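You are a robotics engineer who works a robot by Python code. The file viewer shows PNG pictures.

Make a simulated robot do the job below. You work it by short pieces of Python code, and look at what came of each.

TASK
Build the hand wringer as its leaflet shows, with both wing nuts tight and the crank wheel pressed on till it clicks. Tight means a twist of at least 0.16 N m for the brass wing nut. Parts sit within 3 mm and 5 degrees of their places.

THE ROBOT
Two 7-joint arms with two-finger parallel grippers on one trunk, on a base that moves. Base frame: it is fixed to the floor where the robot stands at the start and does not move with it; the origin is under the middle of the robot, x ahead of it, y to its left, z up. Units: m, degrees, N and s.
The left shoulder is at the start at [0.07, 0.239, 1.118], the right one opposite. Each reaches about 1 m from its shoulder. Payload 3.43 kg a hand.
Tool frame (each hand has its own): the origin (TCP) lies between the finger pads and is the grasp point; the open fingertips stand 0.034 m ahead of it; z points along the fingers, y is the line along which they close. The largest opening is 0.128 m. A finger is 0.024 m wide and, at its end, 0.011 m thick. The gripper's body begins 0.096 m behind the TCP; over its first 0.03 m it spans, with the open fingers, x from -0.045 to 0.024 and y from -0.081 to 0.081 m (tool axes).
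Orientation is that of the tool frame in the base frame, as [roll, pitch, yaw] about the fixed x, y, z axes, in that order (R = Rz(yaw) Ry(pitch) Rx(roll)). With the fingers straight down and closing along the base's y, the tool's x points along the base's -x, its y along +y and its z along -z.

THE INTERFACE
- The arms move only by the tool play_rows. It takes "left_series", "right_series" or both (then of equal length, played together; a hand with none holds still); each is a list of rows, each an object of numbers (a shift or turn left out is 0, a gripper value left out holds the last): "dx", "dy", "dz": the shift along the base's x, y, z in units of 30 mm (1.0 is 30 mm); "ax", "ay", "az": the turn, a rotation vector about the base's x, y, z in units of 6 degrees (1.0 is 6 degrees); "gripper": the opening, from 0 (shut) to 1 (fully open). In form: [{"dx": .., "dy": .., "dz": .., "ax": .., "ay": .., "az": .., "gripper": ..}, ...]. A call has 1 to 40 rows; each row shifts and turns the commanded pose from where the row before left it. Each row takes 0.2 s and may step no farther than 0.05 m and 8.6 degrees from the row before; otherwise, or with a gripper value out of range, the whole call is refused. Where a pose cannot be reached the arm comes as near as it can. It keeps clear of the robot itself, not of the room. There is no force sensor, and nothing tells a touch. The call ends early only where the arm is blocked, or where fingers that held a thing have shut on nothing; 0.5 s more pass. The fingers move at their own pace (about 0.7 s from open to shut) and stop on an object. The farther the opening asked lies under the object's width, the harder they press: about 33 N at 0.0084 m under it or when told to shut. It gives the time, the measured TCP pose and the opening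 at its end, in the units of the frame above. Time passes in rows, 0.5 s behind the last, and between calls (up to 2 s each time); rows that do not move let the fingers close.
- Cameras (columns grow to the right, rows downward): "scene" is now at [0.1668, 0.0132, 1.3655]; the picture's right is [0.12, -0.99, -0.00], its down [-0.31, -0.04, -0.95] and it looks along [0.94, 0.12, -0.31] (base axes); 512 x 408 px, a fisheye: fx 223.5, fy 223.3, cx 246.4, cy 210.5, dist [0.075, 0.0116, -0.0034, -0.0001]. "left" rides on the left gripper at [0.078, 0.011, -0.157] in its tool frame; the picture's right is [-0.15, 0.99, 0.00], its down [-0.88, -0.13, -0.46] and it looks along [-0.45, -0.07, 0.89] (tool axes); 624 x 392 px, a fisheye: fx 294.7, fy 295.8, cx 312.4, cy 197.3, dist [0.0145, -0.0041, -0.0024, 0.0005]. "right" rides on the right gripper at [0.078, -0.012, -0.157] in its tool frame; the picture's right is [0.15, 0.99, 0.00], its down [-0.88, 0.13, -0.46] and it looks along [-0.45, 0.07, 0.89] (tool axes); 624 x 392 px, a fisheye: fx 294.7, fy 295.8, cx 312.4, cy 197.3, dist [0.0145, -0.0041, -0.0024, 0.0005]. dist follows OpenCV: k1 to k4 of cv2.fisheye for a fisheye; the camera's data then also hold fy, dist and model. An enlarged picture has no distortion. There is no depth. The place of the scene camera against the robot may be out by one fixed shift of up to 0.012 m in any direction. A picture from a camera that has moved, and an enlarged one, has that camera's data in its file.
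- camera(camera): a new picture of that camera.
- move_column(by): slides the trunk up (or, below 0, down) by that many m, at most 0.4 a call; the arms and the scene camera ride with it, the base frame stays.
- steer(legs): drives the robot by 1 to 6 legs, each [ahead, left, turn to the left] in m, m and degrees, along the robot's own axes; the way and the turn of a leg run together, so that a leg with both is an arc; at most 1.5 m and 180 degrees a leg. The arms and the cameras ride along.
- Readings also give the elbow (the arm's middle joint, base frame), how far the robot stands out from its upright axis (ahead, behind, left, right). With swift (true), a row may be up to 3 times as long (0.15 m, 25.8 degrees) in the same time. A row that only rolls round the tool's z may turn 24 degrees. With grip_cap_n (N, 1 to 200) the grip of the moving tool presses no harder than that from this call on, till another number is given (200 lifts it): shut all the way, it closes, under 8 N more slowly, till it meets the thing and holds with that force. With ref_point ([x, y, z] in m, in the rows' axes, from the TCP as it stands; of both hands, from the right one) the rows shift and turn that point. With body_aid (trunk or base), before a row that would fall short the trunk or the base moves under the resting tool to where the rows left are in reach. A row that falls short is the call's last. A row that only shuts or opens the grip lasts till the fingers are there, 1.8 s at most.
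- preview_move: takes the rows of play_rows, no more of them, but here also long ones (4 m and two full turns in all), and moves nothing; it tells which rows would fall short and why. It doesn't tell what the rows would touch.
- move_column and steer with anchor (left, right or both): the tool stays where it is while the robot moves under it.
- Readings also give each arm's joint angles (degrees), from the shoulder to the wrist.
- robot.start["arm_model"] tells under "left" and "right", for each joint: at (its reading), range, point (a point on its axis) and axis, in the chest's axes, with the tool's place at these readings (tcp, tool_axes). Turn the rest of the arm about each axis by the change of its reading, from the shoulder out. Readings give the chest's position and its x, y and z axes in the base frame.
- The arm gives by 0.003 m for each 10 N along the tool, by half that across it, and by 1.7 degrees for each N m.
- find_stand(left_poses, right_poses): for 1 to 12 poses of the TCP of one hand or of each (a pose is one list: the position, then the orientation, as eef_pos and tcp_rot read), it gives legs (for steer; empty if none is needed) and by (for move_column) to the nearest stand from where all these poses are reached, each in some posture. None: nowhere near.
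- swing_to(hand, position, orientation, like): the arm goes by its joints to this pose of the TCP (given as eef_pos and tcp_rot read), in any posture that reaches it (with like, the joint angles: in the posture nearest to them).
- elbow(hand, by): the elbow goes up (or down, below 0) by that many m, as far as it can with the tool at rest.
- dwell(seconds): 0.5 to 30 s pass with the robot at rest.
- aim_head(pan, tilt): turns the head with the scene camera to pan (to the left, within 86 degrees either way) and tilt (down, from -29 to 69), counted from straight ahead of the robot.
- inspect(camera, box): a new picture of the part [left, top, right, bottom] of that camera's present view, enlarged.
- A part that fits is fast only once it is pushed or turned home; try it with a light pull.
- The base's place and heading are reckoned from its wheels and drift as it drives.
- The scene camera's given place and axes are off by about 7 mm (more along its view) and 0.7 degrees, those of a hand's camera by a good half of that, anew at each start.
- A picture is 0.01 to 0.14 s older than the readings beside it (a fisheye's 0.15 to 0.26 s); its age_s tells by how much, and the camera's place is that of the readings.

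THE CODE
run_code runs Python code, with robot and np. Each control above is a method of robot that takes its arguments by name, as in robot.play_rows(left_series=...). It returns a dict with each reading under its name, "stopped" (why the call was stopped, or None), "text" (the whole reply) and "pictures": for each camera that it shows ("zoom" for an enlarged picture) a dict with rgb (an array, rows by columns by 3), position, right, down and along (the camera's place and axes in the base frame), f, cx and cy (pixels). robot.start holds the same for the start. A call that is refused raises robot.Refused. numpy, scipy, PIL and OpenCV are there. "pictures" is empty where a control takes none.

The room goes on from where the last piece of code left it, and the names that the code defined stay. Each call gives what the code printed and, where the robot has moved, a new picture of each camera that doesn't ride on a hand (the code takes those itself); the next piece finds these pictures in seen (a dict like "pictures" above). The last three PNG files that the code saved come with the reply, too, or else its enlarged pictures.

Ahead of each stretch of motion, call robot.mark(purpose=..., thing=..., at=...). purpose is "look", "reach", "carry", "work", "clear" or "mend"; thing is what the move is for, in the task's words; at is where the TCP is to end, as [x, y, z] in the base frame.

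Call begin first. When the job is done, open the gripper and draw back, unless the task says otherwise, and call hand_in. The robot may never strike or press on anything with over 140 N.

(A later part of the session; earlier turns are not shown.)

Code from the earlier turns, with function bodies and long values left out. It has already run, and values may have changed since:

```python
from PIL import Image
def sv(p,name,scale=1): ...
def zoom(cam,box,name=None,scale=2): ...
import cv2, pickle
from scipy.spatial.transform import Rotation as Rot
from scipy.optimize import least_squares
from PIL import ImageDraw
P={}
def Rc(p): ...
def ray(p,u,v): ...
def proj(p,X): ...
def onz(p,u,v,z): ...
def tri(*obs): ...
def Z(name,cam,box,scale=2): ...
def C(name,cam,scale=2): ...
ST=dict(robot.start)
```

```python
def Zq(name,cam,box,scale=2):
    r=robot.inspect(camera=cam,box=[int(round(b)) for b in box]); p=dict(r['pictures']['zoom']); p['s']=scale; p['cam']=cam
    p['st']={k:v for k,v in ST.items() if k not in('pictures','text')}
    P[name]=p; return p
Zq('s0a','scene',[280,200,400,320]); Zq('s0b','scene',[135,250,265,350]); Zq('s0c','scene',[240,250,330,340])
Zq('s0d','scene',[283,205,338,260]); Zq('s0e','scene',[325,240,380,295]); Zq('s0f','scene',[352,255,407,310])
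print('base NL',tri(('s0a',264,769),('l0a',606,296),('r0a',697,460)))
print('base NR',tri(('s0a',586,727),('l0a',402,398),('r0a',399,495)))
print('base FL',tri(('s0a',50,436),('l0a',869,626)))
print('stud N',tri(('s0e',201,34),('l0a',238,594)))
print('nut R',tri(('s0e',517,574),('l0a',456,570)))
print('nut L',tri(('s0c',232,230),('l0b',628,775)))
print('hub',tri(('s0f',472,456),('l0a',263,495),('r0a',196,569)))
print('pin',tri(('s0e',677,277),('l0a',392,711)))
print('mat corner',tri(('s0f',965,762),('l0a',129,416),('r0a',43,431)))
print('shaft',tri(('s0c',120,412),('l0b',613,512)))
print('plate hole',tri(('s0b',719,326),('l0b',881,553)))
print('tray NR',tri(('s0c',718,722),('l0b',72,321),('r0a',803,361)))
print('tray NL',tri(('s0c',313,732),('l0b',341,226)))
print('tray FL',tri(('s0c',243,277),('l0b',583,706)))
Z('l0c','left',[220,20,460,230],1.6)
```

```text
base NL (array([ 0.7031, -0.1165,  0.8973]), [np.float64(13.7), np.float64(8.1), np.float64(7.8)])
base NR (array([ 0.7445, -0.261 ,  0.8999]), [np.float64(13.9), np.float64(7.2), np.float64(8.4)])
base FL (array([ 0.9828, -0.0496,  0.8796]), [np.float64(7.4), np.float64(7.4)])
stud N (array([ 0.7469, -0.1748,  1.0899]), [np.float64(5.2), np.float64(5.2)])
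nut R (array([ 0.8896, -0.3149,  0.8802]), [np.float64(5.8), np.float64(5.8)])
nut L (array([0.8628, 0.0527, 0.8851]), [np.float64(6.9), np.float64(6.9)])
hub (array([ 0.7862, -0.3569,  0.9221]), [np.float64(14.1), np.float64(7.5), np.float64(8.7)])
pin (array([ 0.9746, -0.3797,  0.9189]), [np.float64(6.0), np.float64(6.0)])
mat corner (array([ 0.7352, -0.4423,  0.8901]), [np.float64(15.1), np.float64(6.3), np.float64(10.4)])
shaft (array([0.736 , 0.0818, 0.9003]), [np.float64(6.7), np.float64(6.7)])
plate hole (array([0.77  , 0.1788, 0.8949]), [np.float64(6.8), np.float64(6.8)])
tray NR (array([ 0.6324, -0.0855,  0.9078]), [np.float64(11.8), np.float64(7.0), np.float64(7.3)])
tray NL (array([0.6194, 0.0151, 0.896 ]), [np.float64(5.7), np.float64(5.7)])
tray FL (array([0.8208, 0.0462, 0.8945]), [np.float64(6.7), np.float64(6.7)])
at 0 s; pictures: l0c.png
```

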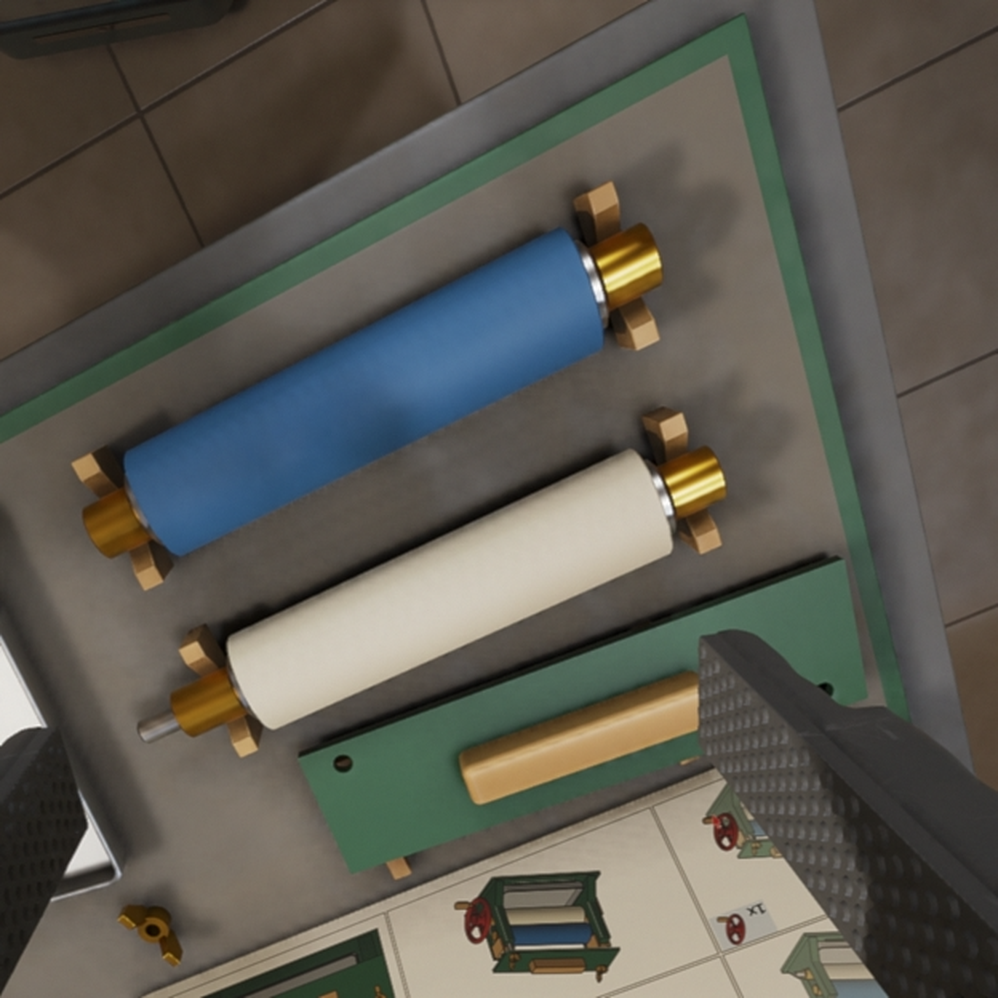

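```python
def Rt(rpy): return Rot.from_euler('xyz',rpy,degrees=True).as_matrix()
def tool(st,h): return np.array(st[h+'_eef_pos'],float),Rt(st[h+'_tcp_rot'])
print(ST['left_tcp_rot'],ST['left_eef_pos'])
for h,n in(('left','l0a'),('right','r0a')):
    t,R=tool(ST,h); p=P[n]
    print(h,R.T@(p['position']-t)); print(R.T@Rc(p))
def Cq(name,cam,scale=2):
    r=robot.camera(camera=cam); p=dict(r['pictures'][cam]); p['s']=scale; p['cam']=cam
    p['st']={k:v for k,v in ST.items() if k not in('pictures','text')}
    P[name]=p; return p
Cq('L0','left',1);Cq('R0','right',1);Cq('S0','scene',1)
def Zat(name,cam,X,size,scale=None,save=True):
    full=Cq('_f','scene' if cam=='scene' else cam,1); u,v=proj(full,np.array(X,float))[0]
    H,W=full['rgb'].shape[:2]
    u=min(max(u,size/2),W-size/2); v=min(max(v,size/2),H-size/2)
    if scale is None: scale=2 if cam=='scene' else 1.6
    p=Zq(name,cam,[u-size/2,v-size/2,u+size/2,v+size/2],scale)
    if save: sv(p,name+'.png',scale)
    return p
def img(p):
    im=Image.fromarray(p['rgb'].astype(np.uint8)); s=p.get('s',1)
    return im.resize((int(im.width*s),int(im.height*s)),Image.LANCZOS)
def over(p,pts=(),lines=(),name=None,col=(255,0,255)):
    im=img(p); d=ImageDraw.Draw(im)
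    for X in pts:
        u,v=proj(p,np.array(X))[0]; d.line([u-5,v,u+5,v],fill=col); d.line([u,v-5,u,v+5],fill=col)
    for L in lines:
        q=proj(p,np.array(L)); d.line([tuple(a) for a in q],fill=col)
    if name: im.save(name)
    return im
ims=[]
for h in('left','right'):
    t,R=tool(ST,h); w=ST[h+'_gripper_width']/2
    for sg in(-1,1):
        p=Zat(f'fing_{h}{sg}',h,t+R@[0,sg*w,0.028],104,scale=1,save=False)
        pts=[t+R@[sx*0.012,sg*w,z] for sx in(-1,1) for z in (0.034,0.0)]
        ims.append(over(p,pts)); print(h,sg,proj(p,np.array(pts)).round(1).tolist())
M=Image.new('RGB',(1248,1248))
for i,im in enumerate(ims): M.paste(im,(624*(i%2),624*(i//2)))
M.save('a.png')
```

```text
[180.0, -0.1, -179.9] [0.6378, 0.2164, 1.2094]
left [ 0.0782  0.0124 -0.1551]
[[-0.1488 -0.8792 -0.4526]
 [ 0.9889 -0.1329 -0.0669]
 [-0.0014 -0.4575  0.8892]]
right [ 0.0787 -0.0109 -0.1562]
[[ 0.1448 -0.8803 -0.4518]
 [ 0.9895  0.1295  0.0649]
 [ 0.0014 -0.4564  0.8898]]
left -1 [[373.0, 371.2], [298.4, 507.1], [321.1, 209.9], [232.9, 326.2]]
left 1 [[275.8, 395.3], [358.6, 513.2], [274.3, 223.5], [362.3, 317.6]]
right -1 [[352.6, 391.6], [269.6, 508.3], [353.0, 221.4], [264.6, 314.6]]
right 1 [[250.3, 374.6], [322.9, 509.4], [300.7, 213.4], [386.6, 328.7]]
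at 0 s; pictures: a.png
```

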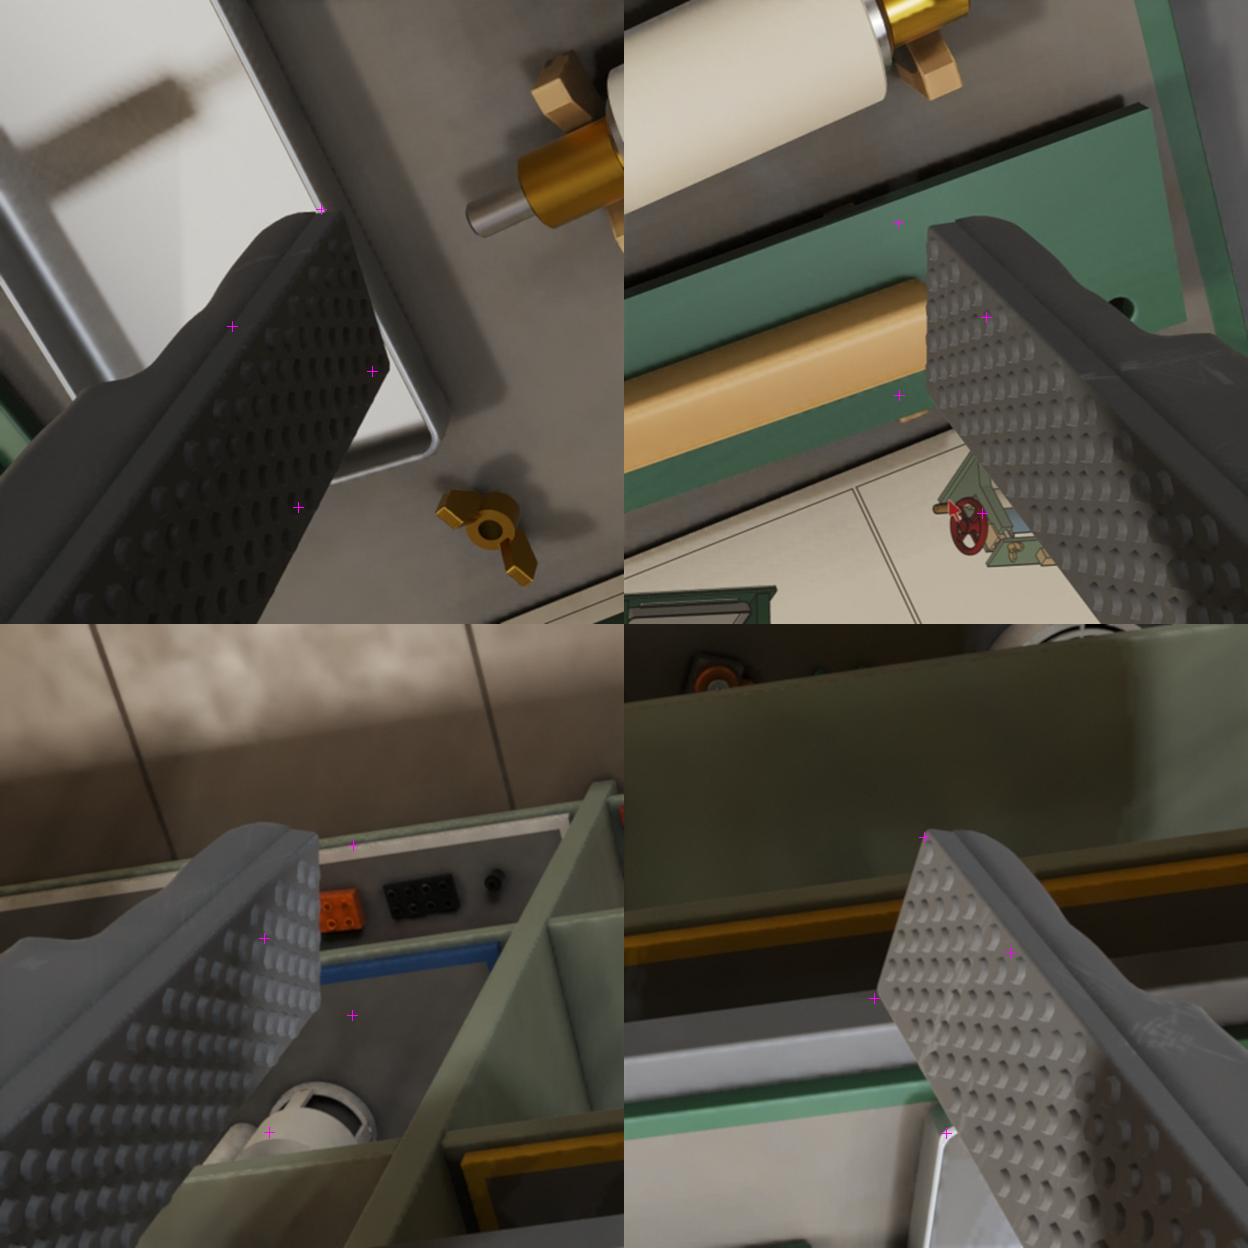

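```python
CAL={c:np.zeros(6) for c in('left','right','scene')}
def cp(p,cal=None,extra=None):
    if isinstance(p,str): p=P[p]
    c=(cal or CAL)[p['cam']]; R=Rc(p); q=dict(p)
    pos=np.array(p['position'])+R@c[:3]; R2=R@Rot.from_rotvec(c[3:]).as_matrix()
    if extra is not None:
        pos=pos+extra[:3]; R2=Rot.from_rotvec(extra[3:]).as_matrix()@R2
    q['position']=pos; q['right'],q['down'],q['along']=R2.T; return q
OBS0={
'bNL':[('s0a',264,769),('l0a',606,296),('r0a',697,460)],
'bNR':[('s0a',586,727),('l0a',402,398),('r0a',399,495)],
'bFL':[('s0a',50,436),('l0a',869,626)],
'studN':[('s0e',201,34),('l0a',238,594)],
'nutR':[('s0e',517,574),('l0a',456,570)],
'nutL':[('s0c',232,230),('l0b',628,775)],
'hub':[('s0f',472,456),('l0a',263,495),('r0a',196,569)],
'pin':[('s0e',677,277),('l0a',392,711)],
'matR':[('s0f',965,762),('l0a',129,416),('r0a',43,431)],
'hole':[('s0b',719,326),('l0b',881,553)],
'hole2':[('s0b',251,290),('l0c',825,690)],
'plNL':[('s0b',166,376),('l0c',844,561)],
'plFR':[('s0b',761,251),('l0c',353,873)],
'plFL':[('s0b',217,280),('l0c',867,696)],
'postNLc':[('s0e',143,281),('l0a',340,495)],
'postNLd':[('s0e',89,232),('l0a',375,527)],
'shNL':[('s0e',77,753),('l0a',500,381)],
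'shNL2':[('s0e',27,693),('l0a',525,407)],
'leafR':[('s0c',306,177),('l0b',604,867)],
'trNR':[('s0c',718,722),('l0b',72,321),('r0a',803,361)],
'trNL':[('s0c',313,732),('l0b',341,226)],
'trFL':[('s0c',243,277),('l0b',583,706)],
}
FING=[('left','fing_left-1',1,-1,340,209),('left','fing_left-1',-1,-1,390,368),('left','fing_left1',1,1,306,227),('left','fing_left1',-1,1,304,395),
('right','fing_right-1',1,-1,319,209),('right','fing_right-1',-1,-1,321,381),('right','fing_right1',1,1,303,206),('right','fing_right1',-1,1,253,366)]
names=list(OBS0)
X0=np.array([tri(*OBS0[n])[0] for n in names])
def unpack(x):
    cal={'left':x[0:6],'right':x[6:12],'scene':x[12:18]}; return cal,x[18],x[19:].reshape(-1,3)
def res(x):
    cal,dw,X=unpack(x); r=[]; pc={}
    for n,Xi in zip(names,X):
        for pn,u,v in OBS0[n]:
            if pn not in pc: pc[pn]=cp(pn,cal)
            r+=list((proj(pc[pn],Xi)[0]-[u,v])/1.5)
    for h,pn,sx,sy,u,v in FING:
        t,R=tool(robot.start,h); r+=list((proj(cp(pn,cal),t+R@[sx*.012,sy*(.064+dw),.034])[0]-[u,v])/6)
    for c,sp,sr in(('left',.003,.005),('right',.003,.005),('scene',.007,.009)):
        r+=list(cal[c][:3]/sp)+list(cal[c][3:]/sr)
    r.append(dw/.001); D=dict(zip(names,X))
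    for a,b in(('bNL','bNR'),('bNL','bFL'),('nutR','nutL'),('hole','hole2'),('hole','plNL'),('hole','plFR'),('hole','plFL'),('trNR','trNL'),('trNL','trFL')):
        r.append((D[a][2]-D[b][2])/.0005)
    r+=list((D['postNLc']-D['shNL'])[:2]/.0005)+list((D['postNLd']-D['shNL2'])[:2]/.0005)
    return np.array(r)
s=least_squares(res,np.r_[np.zeros(19),X0.ravel()],x_scale=.001,loss='soft_l1')
cal,dw,X=unpack(s.x); print(cal,dw,np.sqrt(np.mean(s.fun**2)),np.abs(s.fun).max())
CAL={k:v.copy() for k,v in cal.items()}
W0=dict(zip(names,X))
for n in names: print(n,W0[n])
zt=W0['matR'][2]
print('matL',onz(cp('l0c'),727,55,zt))
print('buf',onz(cp('s0d'),57,680,zt+.02),onz(cp('s0d'),847,598,zt+.02))
print('bench front', onz(cp('l0c'),0,360,zt-.008),onz(cp('l0c'),650,0,zt-.008),onz(cp('r0a'),0,372,zt-.008))
for uv in((497,0),(540,75),(625,90),(695,45)): print([onz(cp('R0'),uv[0]/1.5,uv[1]/1.5,z) for z in(0.05,0.2,0.3)])
for uv in((403,203),(675,173)): print('plinth',onz(cp('R0'),uv[0]/1.5,uv[1]/1.5,0.0))
```

```text
{'left': array([-0.0041, -0.0001, -0.0013, -0.0016,  0.0045, -0.0026]), 'right': array([ 0.0015,  0.0013,  0.0026,  0.0019,  0.0022, -0.0009]), 'scene': array([-0.0081,  0.0021,  0.0161,  0.0012, -0.0124, -0.0042])} 0.00119084180966768 0.7024197626631457 3.6416368550693883
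bNL [ 0.7027 -0.1085  0.9027]
bNR [ 0.7464 -0.251   0.9028]
bFL [ 0.9585 -0.0309  0.9027]
studN [ 0.7345 -0.1505  1.102 ]
nutR [ 0.8703 -0.2814  0.9044]
nutL [0.8469 0.0644 0.9044]
hub [ 0.7889 -0.3454  0.9251]
pin [ 0.9496 -0.3405  0.9424]
matR [ 0.7379 -0.4302  0.8926]
hole [0.7608 0.1841 0.9087]
hole2 [0.7564 0.4206 0.9088]
plNL [0.6935 0.4254 0.9085]
plFR [0.8243 0.1786 0.9086]
plFL [0.7621 0.4415 0.9087]
postNLc [ 0.7242 -0.1435  1.0563]
postNLd [ 0.7412 -0.1377  1.0564]
shNL [ 0.7241 -0.1438  0.953 ]
shNL2 [ 0.741  -0.1379  0.9534]
leafR [0.8976 0.0394 0.8964]
trNR [ 0.6332 -0.078   0.9126]
trNL [0.6153 0.0259 0.9129]
trFL [0.8071 0.0577 0.9129]
matL [0.4956 0.3741 0.8926]
buf [ 1.0812 -0.0301  0.9126] [ 1.1592 -0.2427  0.9126]
bench front [0.5586 0.0633 0.8846] [0.4731 0.3472 0.8846] [ 0.7134 -0.4535  0.8846]
[array([ 0.0676, -0.274 ,  0.05  ]), array([ 0.0981, -0.2789,  0.2   ]), array([ 0.1184, -0.2823,  0.3   ])]
[array([ 0.2732, -0.1121,  0.05  ]), array([ 0.2811, -0.1349,  0.2   ]), array([ 0.2864, -0.1501,  0.3   ])]
[array([0.2593, 0.1583, 0.05  ]), array([0.2687, 0.1058, 0.2   ]), array([0.275 , 0.0708, 0.3   ])]
[array([0.047 , 0.3653, 0.05  ]), array([0.0797, 0.2901, 0.2   ]), array([0.1016, 0.2399, 0.3   ])]
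plinth [ 0.7482 -0.4759  0.    ]
plinth [0.4855 0.4225 0.    ]
at 0 s; pictures: none, as the robot has not moved
```

```python
th=np.radians(16.7); na=np.array([np.cos(th),np.sin(th)]); nb=np.array([-np.sin(th),np.cos(th)])
goal=0.235*na-0.25*nb
V=np.array([[np.sin(th)/th,-(1-np.cos(th))/th],[(1-np.cos(th))/th,np.sin(th)/th]]); v=np.linalg.solve(V,goal); print(goal,v)
LOG=[]
def upd(r):
    global ST
    ST={k:v for k,v in r.items() if k!='pictures'}; LOG.append(ST)
    if r['stopped']: print('STOPPED',r['stopped'])
    return r
e=goal+0.638*na+0.216*nb
robot.mark(purpose='reach',thing='hand wringer parts on the bench',at=[float(e[0]),float(e[1]),1.39])
r=upd(robot.move_column(by=0.18))
r=upd(robot.steer(legs=[[float(v[0]),float(v[1]),16.7]]))
r=upd(robot.aim_head(pan=-12,tilt=50)); print(r['text'])
```

```text
[ 0.2969 -0.1719] [ 0.2698 -0.214 ]
time_s: 7.2
left_eef_pos: [0.8366, 0.2313, 1.3888]
left_tcp_rot: [179.9, -0.1, -161.8]
left_gripper_width: 0.1279
left_joint angles: [116.6, 30.1, -83.0, 74.2, 108.1, -115.1, 49.6]
left_elbow: [0.5597, 0.3567, 1.4726]
right_eef_pos: [0.7952, -0.3375, 1.4412]
right_tcp_rot: [180.0, -0.1, -161.7]
right_gripper_width: 0.1278
right_joint angles: [139.6, 52.5, -92.5, 105.8, -48.3, 115.2, -117.6]
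right_elbow: [0.7161, -0.6239, 1.5158]
trunk travel left (down, up): [-0.778, 0.162]
robot x, y, heading: [0.294, -0.1736, 18.1]
stands out: [0.696, 0.299, 0.504, 0.635]
chest position: [0.3033, -0.1733, 1.2988]
chest axes: [[0.9494, 0.314, -0.0038], [-0.314, 0.9494, 0.0005], [0.0037, 0.0007, 1.0]]
head pan, tilt: [-12.0, 49.9]
at 7 s; pictures: scene
```

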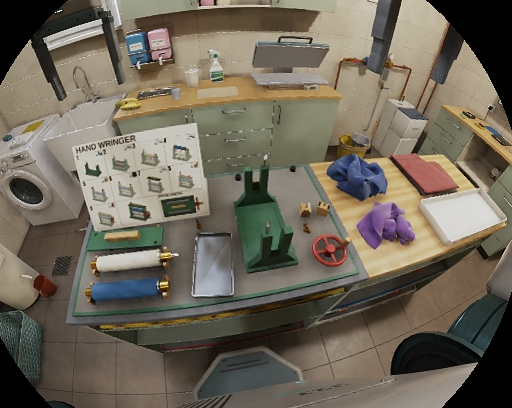

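```python
C('L1','left',1.6);C('R1','right',1.6);Z('s1leaf','scene',[70,115,210,255])
for h,n in(('left','L1'),('right','R1')):
    t,R=tool(ST,h); p=P[n]
    print(h,R.T@(p['position']-t)); print(R.T@Rc(p))
```

```text
left [ 0.08    0.0133 -0.1559]
[[-0.1441 -0.8805 -0.4515]
 [ 0.9896 -0.1282 -0.0658]
 [ 0.0001 -0.4563  0.8898]]
right [ 0.0781 -0.0113 -0.1564]
[[ 0.1463 -0.8812 -0.4496]
 [ 0.9892  0.1296  0.0679]
 [-0.0015 -0.4547  0.8907]]
at 7 s; pictures: L1.png, R1.png, s1leaf.png
```

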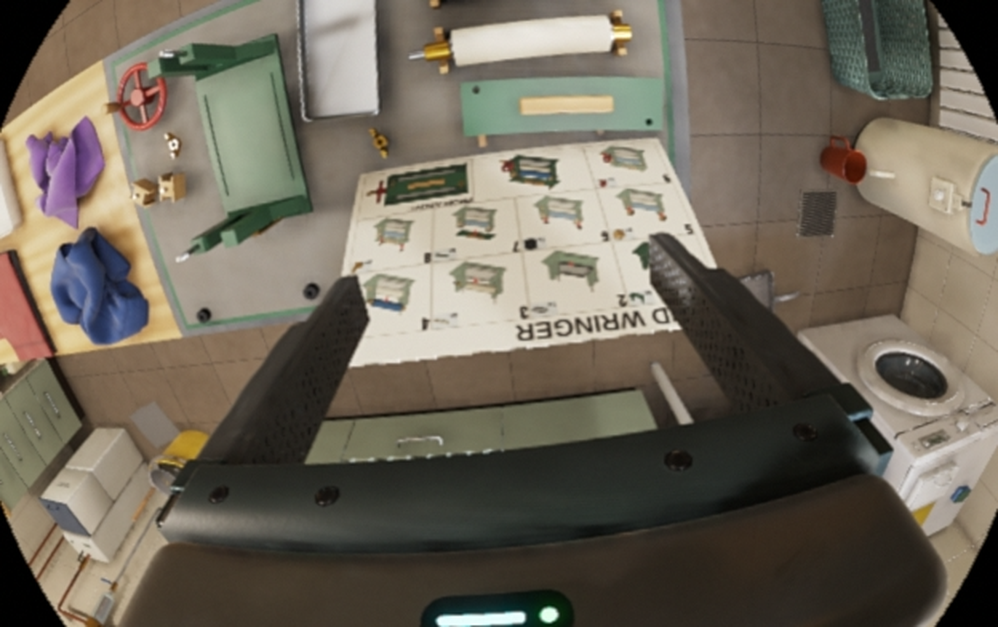

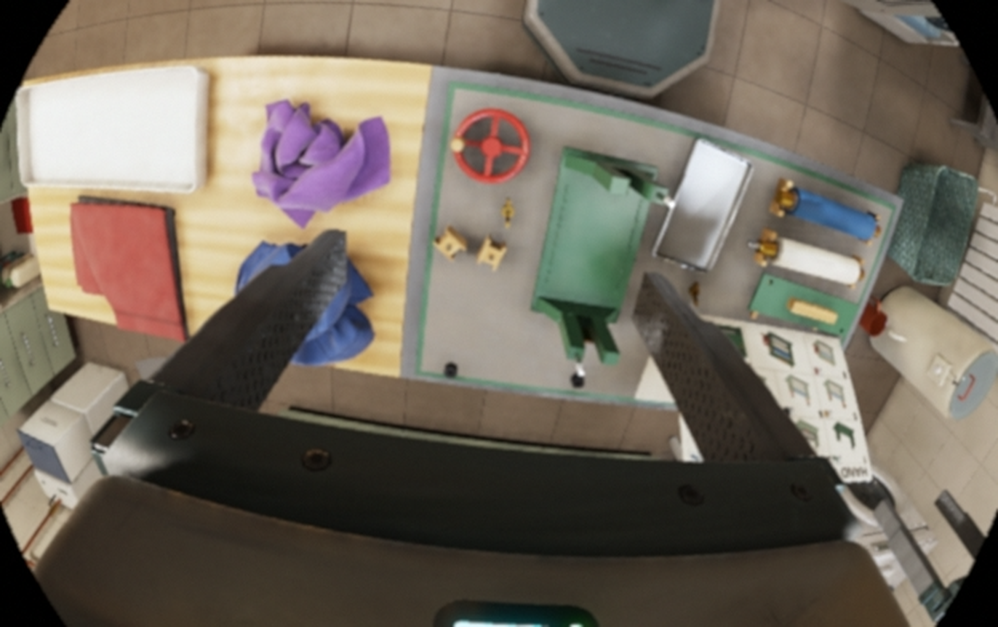

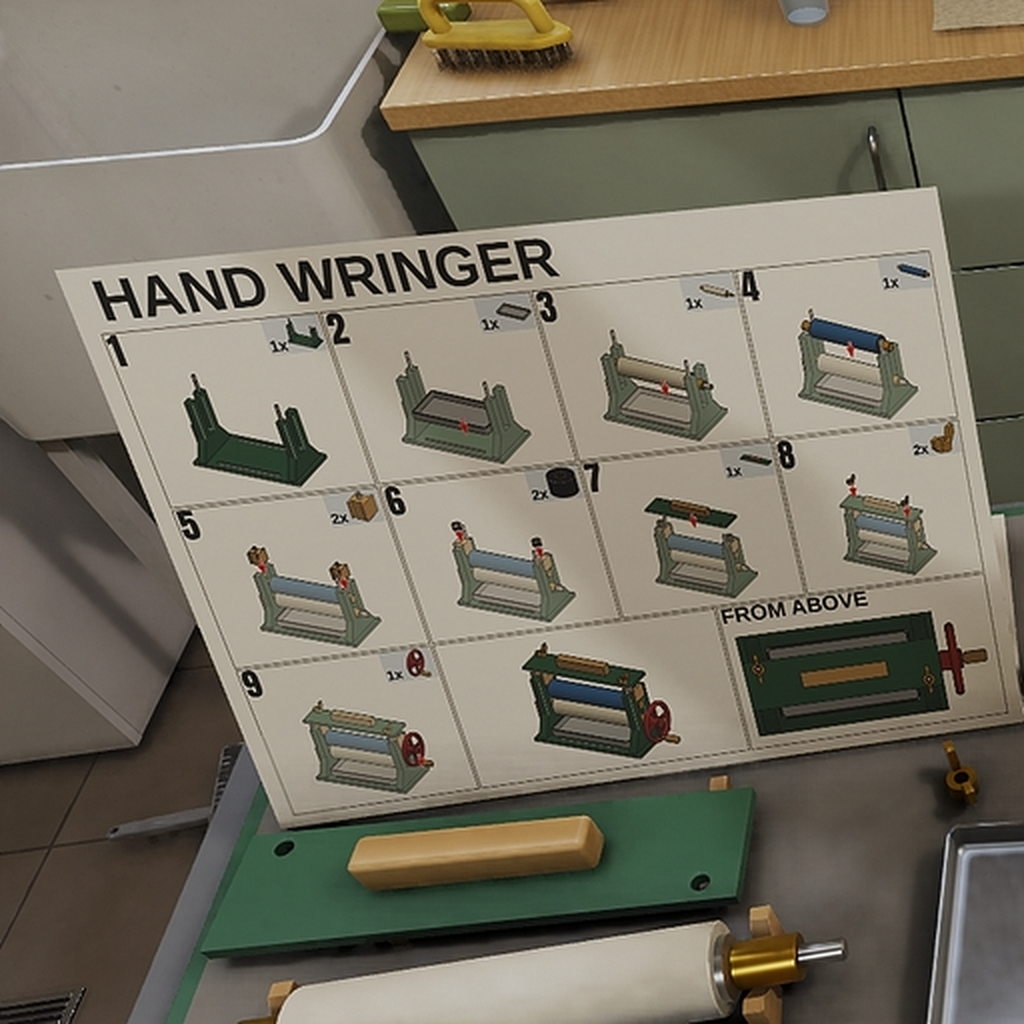

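```python
Z('s1f','scene',[205,150,335,280]); Z('l1f','left',[50,10,220,180],1.6); Z('r1f','right',[265,65,445,245],1.6)
print(P['l1f']['position'],P['L1']['position'],P['l1f']['along'],P['L1']['along'],P['l1f']['cx'],P['l1f']['cy'],P['l1f']['f'])
```

```text
[0.7568 0.2188 1.5449] [0.7568 0.2188 1.5449] [ 0.4475  0.0795 -0.8907] [ 0.4475  0.0795 -0.8907] 790.4 608.4 514.2
at 7 s; pictures: s1f.png, l1f.png, r1f.png
```

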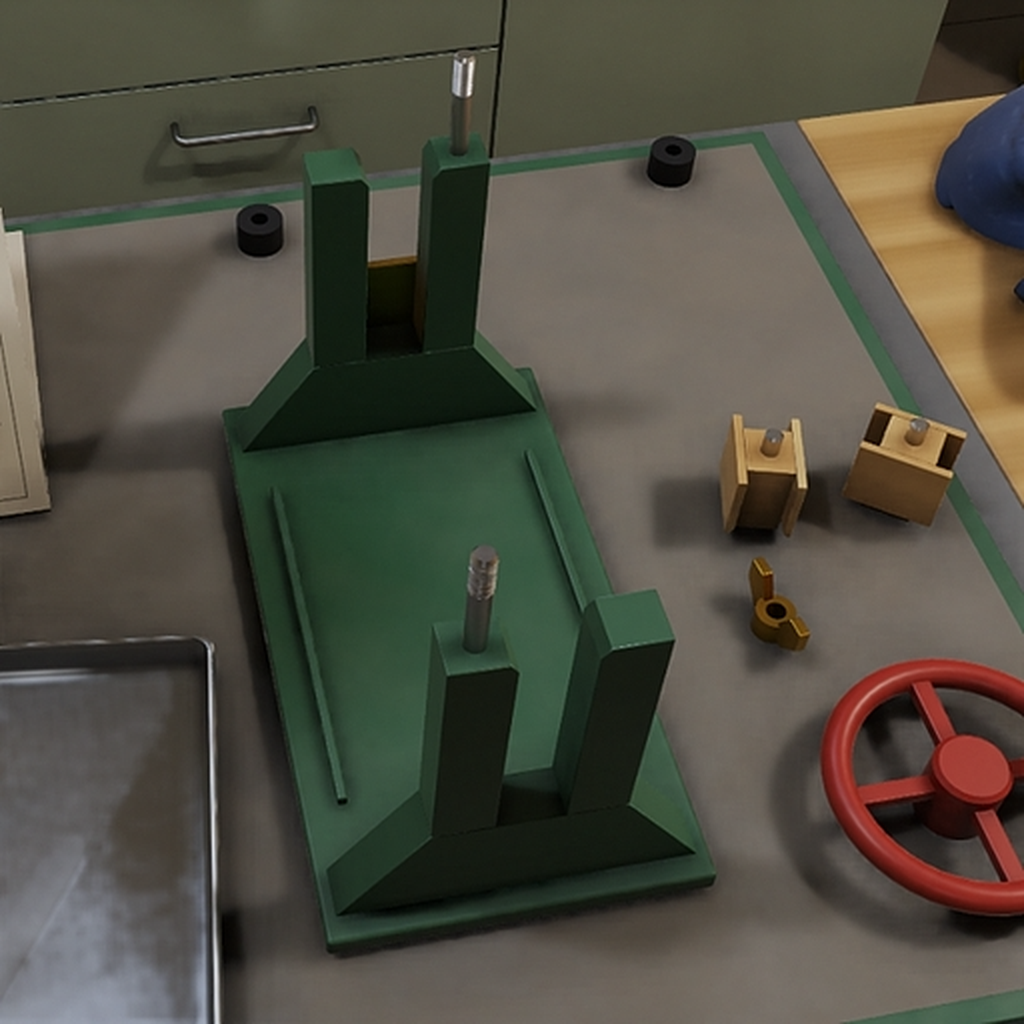

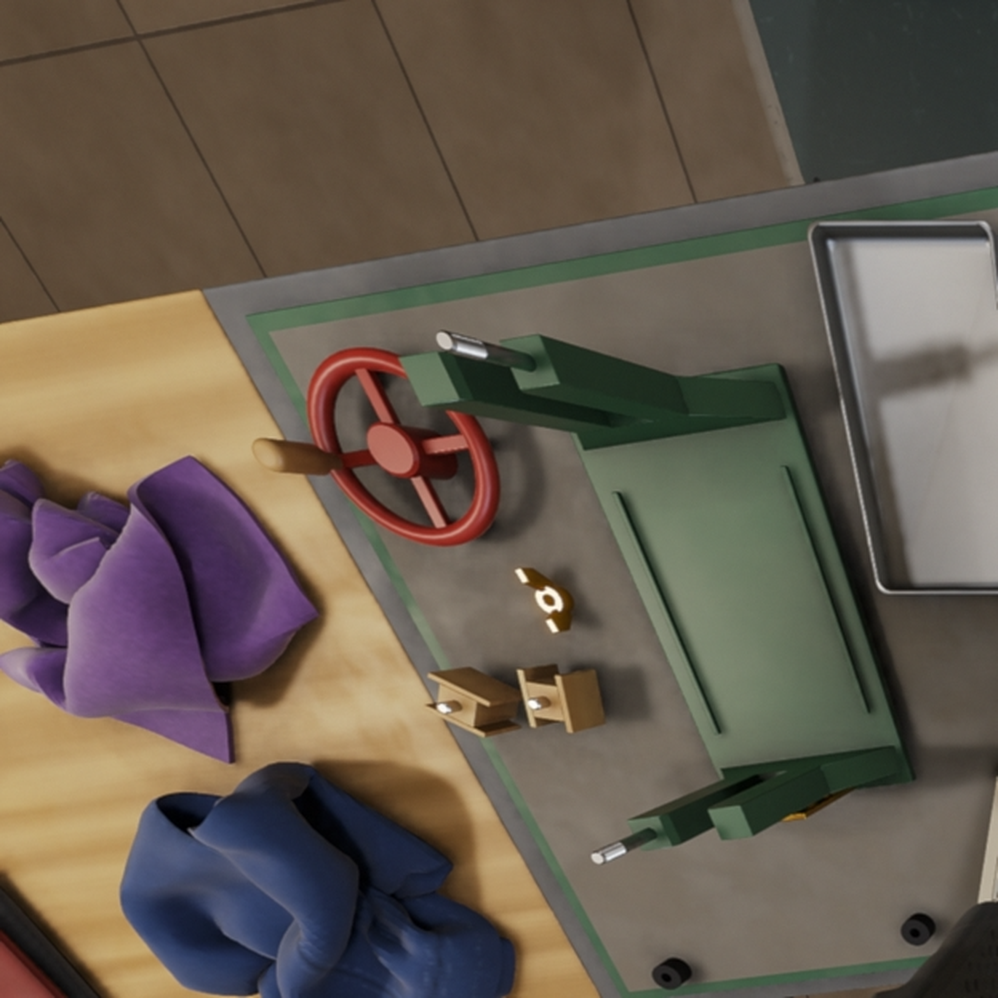

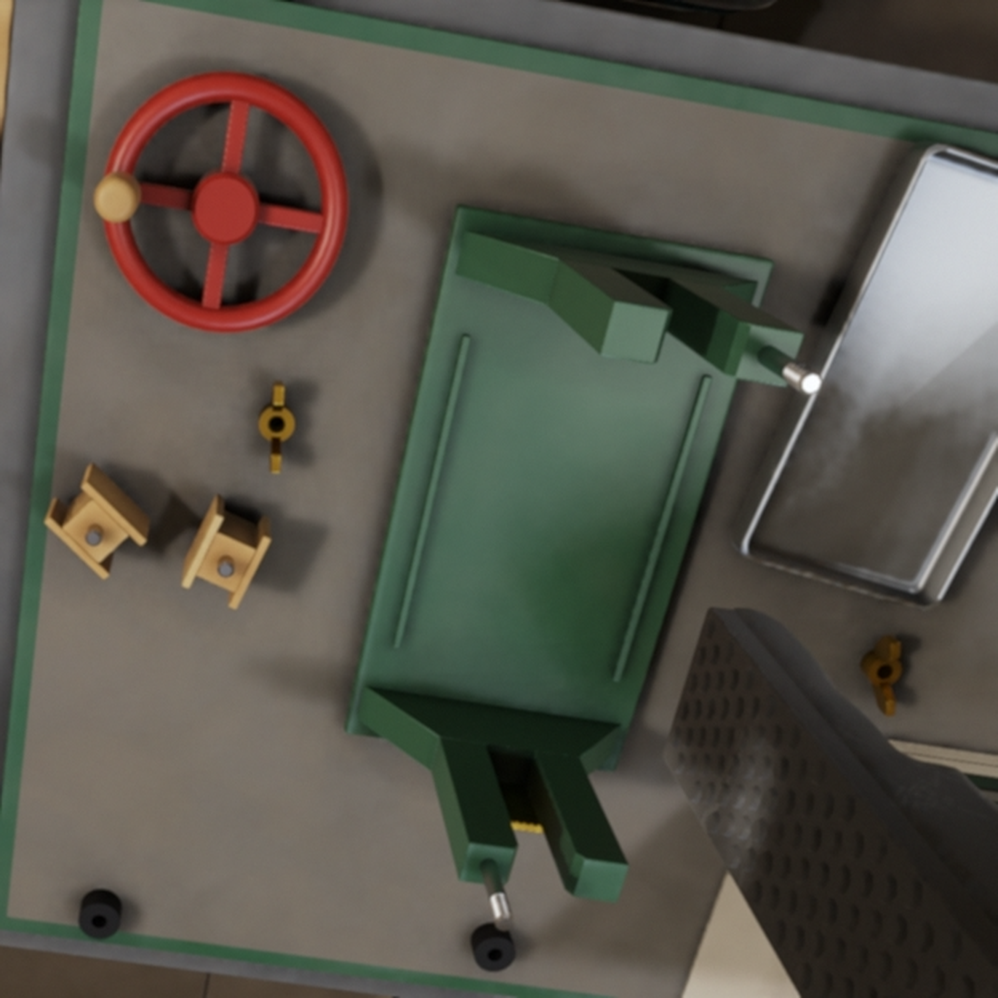

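```python
from scipy.spatial import ConvexHull
from scipy.ndimage import map_coordinates, gaussian_filter
V={}; PRI={}
def par(n,v,s=None):
    V[n]=float(v); PRI[n]=(float(v),s if s else 1.0)
def pars(n,vs,ss=None):
    for i,v in enumerate(vs): par(f'{n}{i}',v,None if ss is None else (ss[i] if np.ndim(ss) else ss))
def g(V,n,k=3): return np.array([V[f'{n}{i}'] for i in range(k)])
class Rec:
    def __init__(s,d): s.d=d; s.k=set()
    def __getitem__(s,k): s.k.add(k); return s.d[k]
def rv(w): return cv2.Rodrigues(np.asarray(w,float))[0]
def Rz(a): c,s=np.cos(a),np.sin(a); return np.array([[c,-s,0],[s,c,0],[0,0,1.]])
for c,sp,sr in(('left',.003,.005),('right',.003,.005),('scene',.007,.009)):
    pars('c'+c,np.zeros(6),[sp]*3+[sr]*3)
    for i in range(6): V[f'c{c}{i}']=CAL[c][i]
pars('ssh',np.zeros(3),.006); pars('odo',np.zeros(3),[.01,.01,.02]); par('dw',0,.001)
def vkey(p): return f"v_{p['cam']}_{p['st']['time_s']}_"
def cam(p,V=V,noise=True):
    if isinstance(p,str): p=P[p]
    if 'R' not in p: p['R']=Rc(p)
    k=vkey(p)
    if k+'0' not in PRI: pars(k,np.zeros(6),[.0008]*3+[.002]*3)
    c=g(V,'c'+p['cam'],6); R=p['R']; pos=np.array(p['position'])+R@c[:3]; R=R@rv(c[3:])
    if p['cam']=='scene': pos=pos+Rz(np.radians(p['st']['robot x, y, heading'][2]))@g(V,'ssh')
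    if noise:
        e=g(V,k,6); pos=pos+e[:3]; R=rv(e[3:])@R
    if p['st']['time_s']==0:
        o=g(V,'odo'); Q=Rz(o[2]); pos=Q@pos+[o[0],o[1],0]; R=Q@R
    q={k:p[k] for k in p if k not in('right','down','along')}; q['position']=pos; q['R']=R; return q
def Rc(p):
    if 'R' in p: return p['R']
    M=np.array([p['right'],p['down'],p['along']],float).T
    U,_,Vt=np.linalg.svd(M); return U@Vt
# nominal mounts (mirror images of each other)
def orth(M): U,_,Vt=np.linalg.svd(M); return U@Vt
Ms=[]
for h,n in(('left','L1'),('right','R1'),('left','L0'),('right','R0')):
    t,R=tool(P[n]['st'],h); M=R.T@Rc(P[n])
    if h=='right': M=np.diag([1,-1,1])@M@np.diag([-1,1,1])
    Ms.append(M)
ML=orth(np.mean(Ms,0)); MOUNT={'left':(np.array([.078,.0113,-.157]),ML),'right':(np.array([.078,-.0117,-.157]),np.diag([1,-1,1])@ML@np.diag([-1,1,1]))}
def tcam(p,V=V):
    # camera in its own tool frame
    if isinstance(p,str): p=P[p]
    t,R=MOUNT[p['cam']]; c=g(V,'c'+p['cam'],6)
    q={k:p[k] for k in p if k not in('right','down','along')}; q['position']=t+R@c[:3]; q['R']=R@rv(c[3:]); return q
def solve(blocks,free=None,iters=6,show=True):
    deps=[]
    for f in blocks:
        f(V); r=Rec(V); f(r); deps.append([k for k in sorted(r.k) if free is None or free(k)])
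    keys=sorted(set(sum(deps,[]))); ix={k:i for i,k in enumerate(keys)}; n=len(keys)
    for it in range(iters):
        H=np.diag([1/PRI[k][1]**2 for k in keys]); b=np.array([(V[k]-PRI[k][0])/PRI[k][1]**2 for k in keys]); allr=[]
        for f,d in zip(blocks,deps):
            r=f(V); allr.append(r)
            if not d or not len(r): continue
            J=np.zeros((len(r),len(d)))
            for j,k in enumerate(d):
                v=V[k]; V[k]=v+1e-6; J[:,j]=(f(V)-r)/1e-6; V[k]=v
            w=1/(1+(r/getattr(f,'rob',2.5))**2)*getattr(f,'wt',1); I=[ix[k] for k in d]
            H[np.ix_(I,I)]+=J.T@(J*w[:,None]); b[I]+=J.T@(w*r)
        dx=-np.linalg.solve(H,b)
        for k,x in zip(keys,dx): V[k]+=x
        if np.abs(dx).max()<5e-6: break
    global SD; SD=dict(zip(keys,np.sqrt(np.diag(np.linalg.inv(H)))))
    a=np.concatenate(allr)
    if show: print('n',len(a),'median|r|',np.median(np.abs(a)).round(2),'max',np.abs(a).max().round(1))
def ptobs(pn,fn,u,v,sig=1.5,camf=None):
    if isinstance(fn,str): nm=fn; fn=lambda V:g(V,nm)
    def f(V): return (proj((camf or cam)(pn,V),fn(V))[0]-[u,v])/sig
    f.tag=(pn,u,v); return f
def newpt(nm,obs):
    for o in obs: P['_t'+o[0]]=cam(o[0])
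    X,e=tri(*[('_t'+n,u,v) for n,u,v in obs]); pars(nm,X); return [ptobs(n,nm,u,v) for n,u,v in obs]
# frame model
pars('F',[.852,-.141,.903,np.radians(16.8)])
for n,v in dict(Lb=.134,Wb=.075,tb=.008,xi=.107,xo=.126,wt=.07,wp=.034,hs=.05,ws=.0125,hp=.153,ch=.004,ys=.025,rs=.004,hst=.2,rl=.07,ry=.057,rh=.003).items(): par(n,v,.01)
def FW(V,x,y=None,z=None,F='F'):
    X=np.array(x if y is None else [x,y,z],float); return X@Rz(V[F+'3']).T+g(V,F)
def fp(sx,xn,sy,yn,zn): return lambda V:FW(V,sx*V[xn],sy*V[yn],V[zn] if zn else 0)
def stud(s): return lambda V:FW(V,s*(V['xi']+V['xo'])/2,-s*V['ys'],V['hst'])
B=[]
for pn,L in {
's1f':[(fp(-1,'xo',1,'wt',0),338,913),(fp(-1,'xo',-1,'wt',0),697,851),(fp(-1,'xo',1,'wp','hs'),433,836),(fp(-1,'xo',-1,'wp','hs'),630,805),(fp(-1,'xo',1,'wp','hp'),446,674),(fp(-1,'xo',-1,'wp','hp'),675,639),(fp(-1,'xi',1,'wp','hp'),433,623),(fp(-1,'xi',-1,'wp','hp'),656,589),(fp(1,'xi',1,'wt',0),243,451),(fp(1,'xi',-1,'wt',0),536,410),(fp(1,'xi',1,'wp','hs'),314,366),(fp(1,'xi',-1,'wp','hs'),474,346),(fp(1,'xi',1,'wp','hp'),313,183),(fp(1,'xo',1,'wp','hp'),304,153),(stud(-1),484,553),(stud(1),464,56),(fp(-1,'xo',1,'ws','hs'),497,825),(fp(-1,'xo',-1,'ws','hs'),567,814)],
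'l1f':[(stud(-1),444,340),(stud(1),597,858),(fp(-1,'xo',1,'wp','hp'),539,335),(fp(-1,'xi',1,'wp','hp'),559,384),(fp(-1,'xo',-1,'wp','hp'),400,358),(fp(-1,'xi',-1,'wp','hp'),421,405),(fp(-1,'xi',1,'wt',0),786,418),(fp(-1,'xi',-1,'wt',0),584,450),(fp(1,'xi',1,'wt',0),893,746),(fp(1,'xi',1,'wp','hp'),740,806),(fp(1,'xo',1,'wp','hp'),753,836)],
'r1f':[(stud(-1),811,383),(fp(-1,'xo',-1,'wp','hp'),615,302),(fp(-1,'xi',-1,'wp','hp'),602,355),(fp(-1,'xo',1,'wp','hp'),803,334),(fp(-1,'xo',-1,'wt',0),466,232),(fp(-1,'xo',1,'wt',0),757,283),(fp(1,'xi',-1,'wt',0),367,687),(fp(1,'xi',1,'wt',0),621,724),(fp(1,'xi',-1,'wp','hp'),469,843),(fp(1,'xi',1,'wp','hp'),628,866),(fp(1,'xo',1,'wp','hp'),617,901)],
's0e':[(stud(-1),201,34),(fp(-1,'xo',1,'wp','hp'),143,281),(fp(-1,'xi',1,'wp','hp'),89,232),(fp(-1,'xo',1,'wp','hs'),77,753),(fp(-1,'xo',-1,'wp','hs'),416,716),(fp(-1,'xo',-1,'wp','hp'),501,253),(fp(-1,'xo',-1,'wt',0),528,904)],
's0d':[(stud(1),612,133),(fp(1,'xi',1,'wp','hp'),340,369),(fp(1,'xo',1,'wp','hp'),305,335),(fp(1,'xi',-1,'wp','hp'),660,350),(fp(1,'xi',1,'wp','hs'),303,804),(fp(1,'xi',-1,'wp','hs'),611,782),(fp(1,'xi',1,'wt',0),146,1015),(fp(1,'xi',-1,'wt',0),728,964)],
'l0a':[(stud(-1),238,594),(fp(-1,'xo',1,'wp','hp'),340,495),(fp(-1,'xi',1,'wp','hp'),375,527),(fp(-1,'xo',1,'wp','hs'),500,381),(fp(-1,'xi',1,'wp','hs'),525,407)],
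'r0a':[(fp(-1,'xo',1,'wp','hs'),639,556),(fp(-1,'xo',-1,'wp','hs'),486,573),(fp(-1,'xo',1,'wt',0),689,479),(fp(-1,'xo',-1,'wt',0),410,513)]}.items():
    B+=[ptobs(pn,f,u,v) for f,u,v in L]
O={k:list(OBS0[k]) for k in('nutR','nutL','hub','pin','matR','hole','hole2','plNL','plFR','plFL','leafR')}
O['nutR']+=[('s1f',776,609),('l1f',549,600),('r1f',276,424)]; O['nutL']+=[('r1f',885,671),('s1leaf',960,777)]
O['hub']+=[('s1f',972,766),('l1f',390,449),('r1f',224,207)]; O['pin']+=[('s1f',919,425),('l1f',441,709),('r1f',93,537)]
O['matR']+=[('l1f',270,331),('r1f',101,5)]; O['hole']+=[('s1leaf',700,882)];O['hole2']+=[('s1leaf',284,848)];O['plNL']+=[('s1leaf',200,951)];O['plFR']+=[('s1leaf',754,788)]
O['leafR']+=[('s1f',50,509)]
O['pin2']=[('s1f',773,435),('l1f',532,705),('r1f',226,569)]; O['bufL']=[('s1f',260,218),('l1f',914,932),('r1f',495,954)]; O['bufR']=[('s1f',673,149),('l1f',665,974),('r1f',99,921)]
for k in O: B+=newpt('p_'+k+'_',O[k])
for h,pn,sx,sy,u,v in FING: B.append(ptobs(pn,(lambda sx,sy:lambda V:np.array([sx*.012,sy*(.064+V['dw']),.034]))(sx,sy),u,v,3,tcam))
solve(B)
def show(*ks):
    print(' '.join(f"{k}={V[k]:.4f}({SD.get(k,0)*1000:.1f})" for k in V if any(k==a or (a.endswith('*') and k.startswith(a[:-1])) for a in ks)))
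show('cleft*');show('cright*');show('cscene*','ssh*');show('odo*','dw');show('F*');show('xi','xo','wt','wp','hs','ws','hp','ys','hst')
for k in O: print(k,g(V,'p_'+k+'_'))
print([(f.tag,f(V).round(1)) for f in B if np.abs(f(V)).max()>2])
```

```text
n 246 median|r| 0.35 max 6.3
cleft0=-0.0032(0.5) cleft1=-0.0010(0.5) cleft2=-0.0014(1.5) cleft3=-0.0017(1.9) cleft4=0.0051(1.9) cleft5=-0.0010(1.7)
cright0=0.0015(0.6) cright1=0.0009(0.5) cright2=0.0026(1.5) cright3=0.0034(2.2) cright4=0.0042(2.3) cright5=0.0028(1.8)
cscene0=-0.0064(4.2) cscene1=-0.0008(2.9) cscene2=0.0106(2.6) cscene3=0.0001(1.7) cscene4=-0.0100(2.1) cscene5=-0.0026(1.8) ssh0=0.0043(2.3) ssh1=0.0048(4.2) ssh2=-0.0035(3.3)
odo0=0.0015(1.3) odo1=-0.0047(1.6) odo2=0.0103(1.9) dw=0.0016(0.5)
F0=0.8552(1.1) F1=-0.1359(0.9) F2=0.9037(2.0) F3=0.3013(2.0)
xi=0.1058(0.3) xo=0.1249(0.3) wt=0.0692(0.2) wp=0.0358(0.1) hs=0.0494(0.3) ws=0.0127(0.4) hp=0.1523(0.5) ys=0.0250(0.2) hst=0.1979(0.6)
nutR [ 0.8743 -0.2759  0.903 ]
nutL [0.8475 0.07   0.9038]
hub [ 0.7949 -0.3418  0.9224]
pin [ 0.9528 -0.3339  0.9416]
matR [ 0.7441 -0.4269  0.8901]
hole [0.7595 0.189  0.9096]
hole2 [0.7536 0.4251 0.9095]
plNL [0.6906 0.4299 0.9087]
plFR [0.8246 0.1842 0.9072]
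plFL [0.7583 0.4456 0.9103]
leafR [0.8986 0.0453 0.8954]
pin2 [ 0.9387 -0.2708  0.9421]
bufL [ 1.0901 -0.0238  0.9083]
bufR [ 1.17   -0.237   0.9083]
[(('s0e', 143, 281), array([0.3, 2. ])), (('l0a', 263, 495), array([0.6, 2.6])), (('r0a', 196, 569), array([0.2, 2.6])), (('r1f', 101, 5), array([ 0.6, -6.3]))]
at 7 s; pictures: none, as the robot has not moved
```

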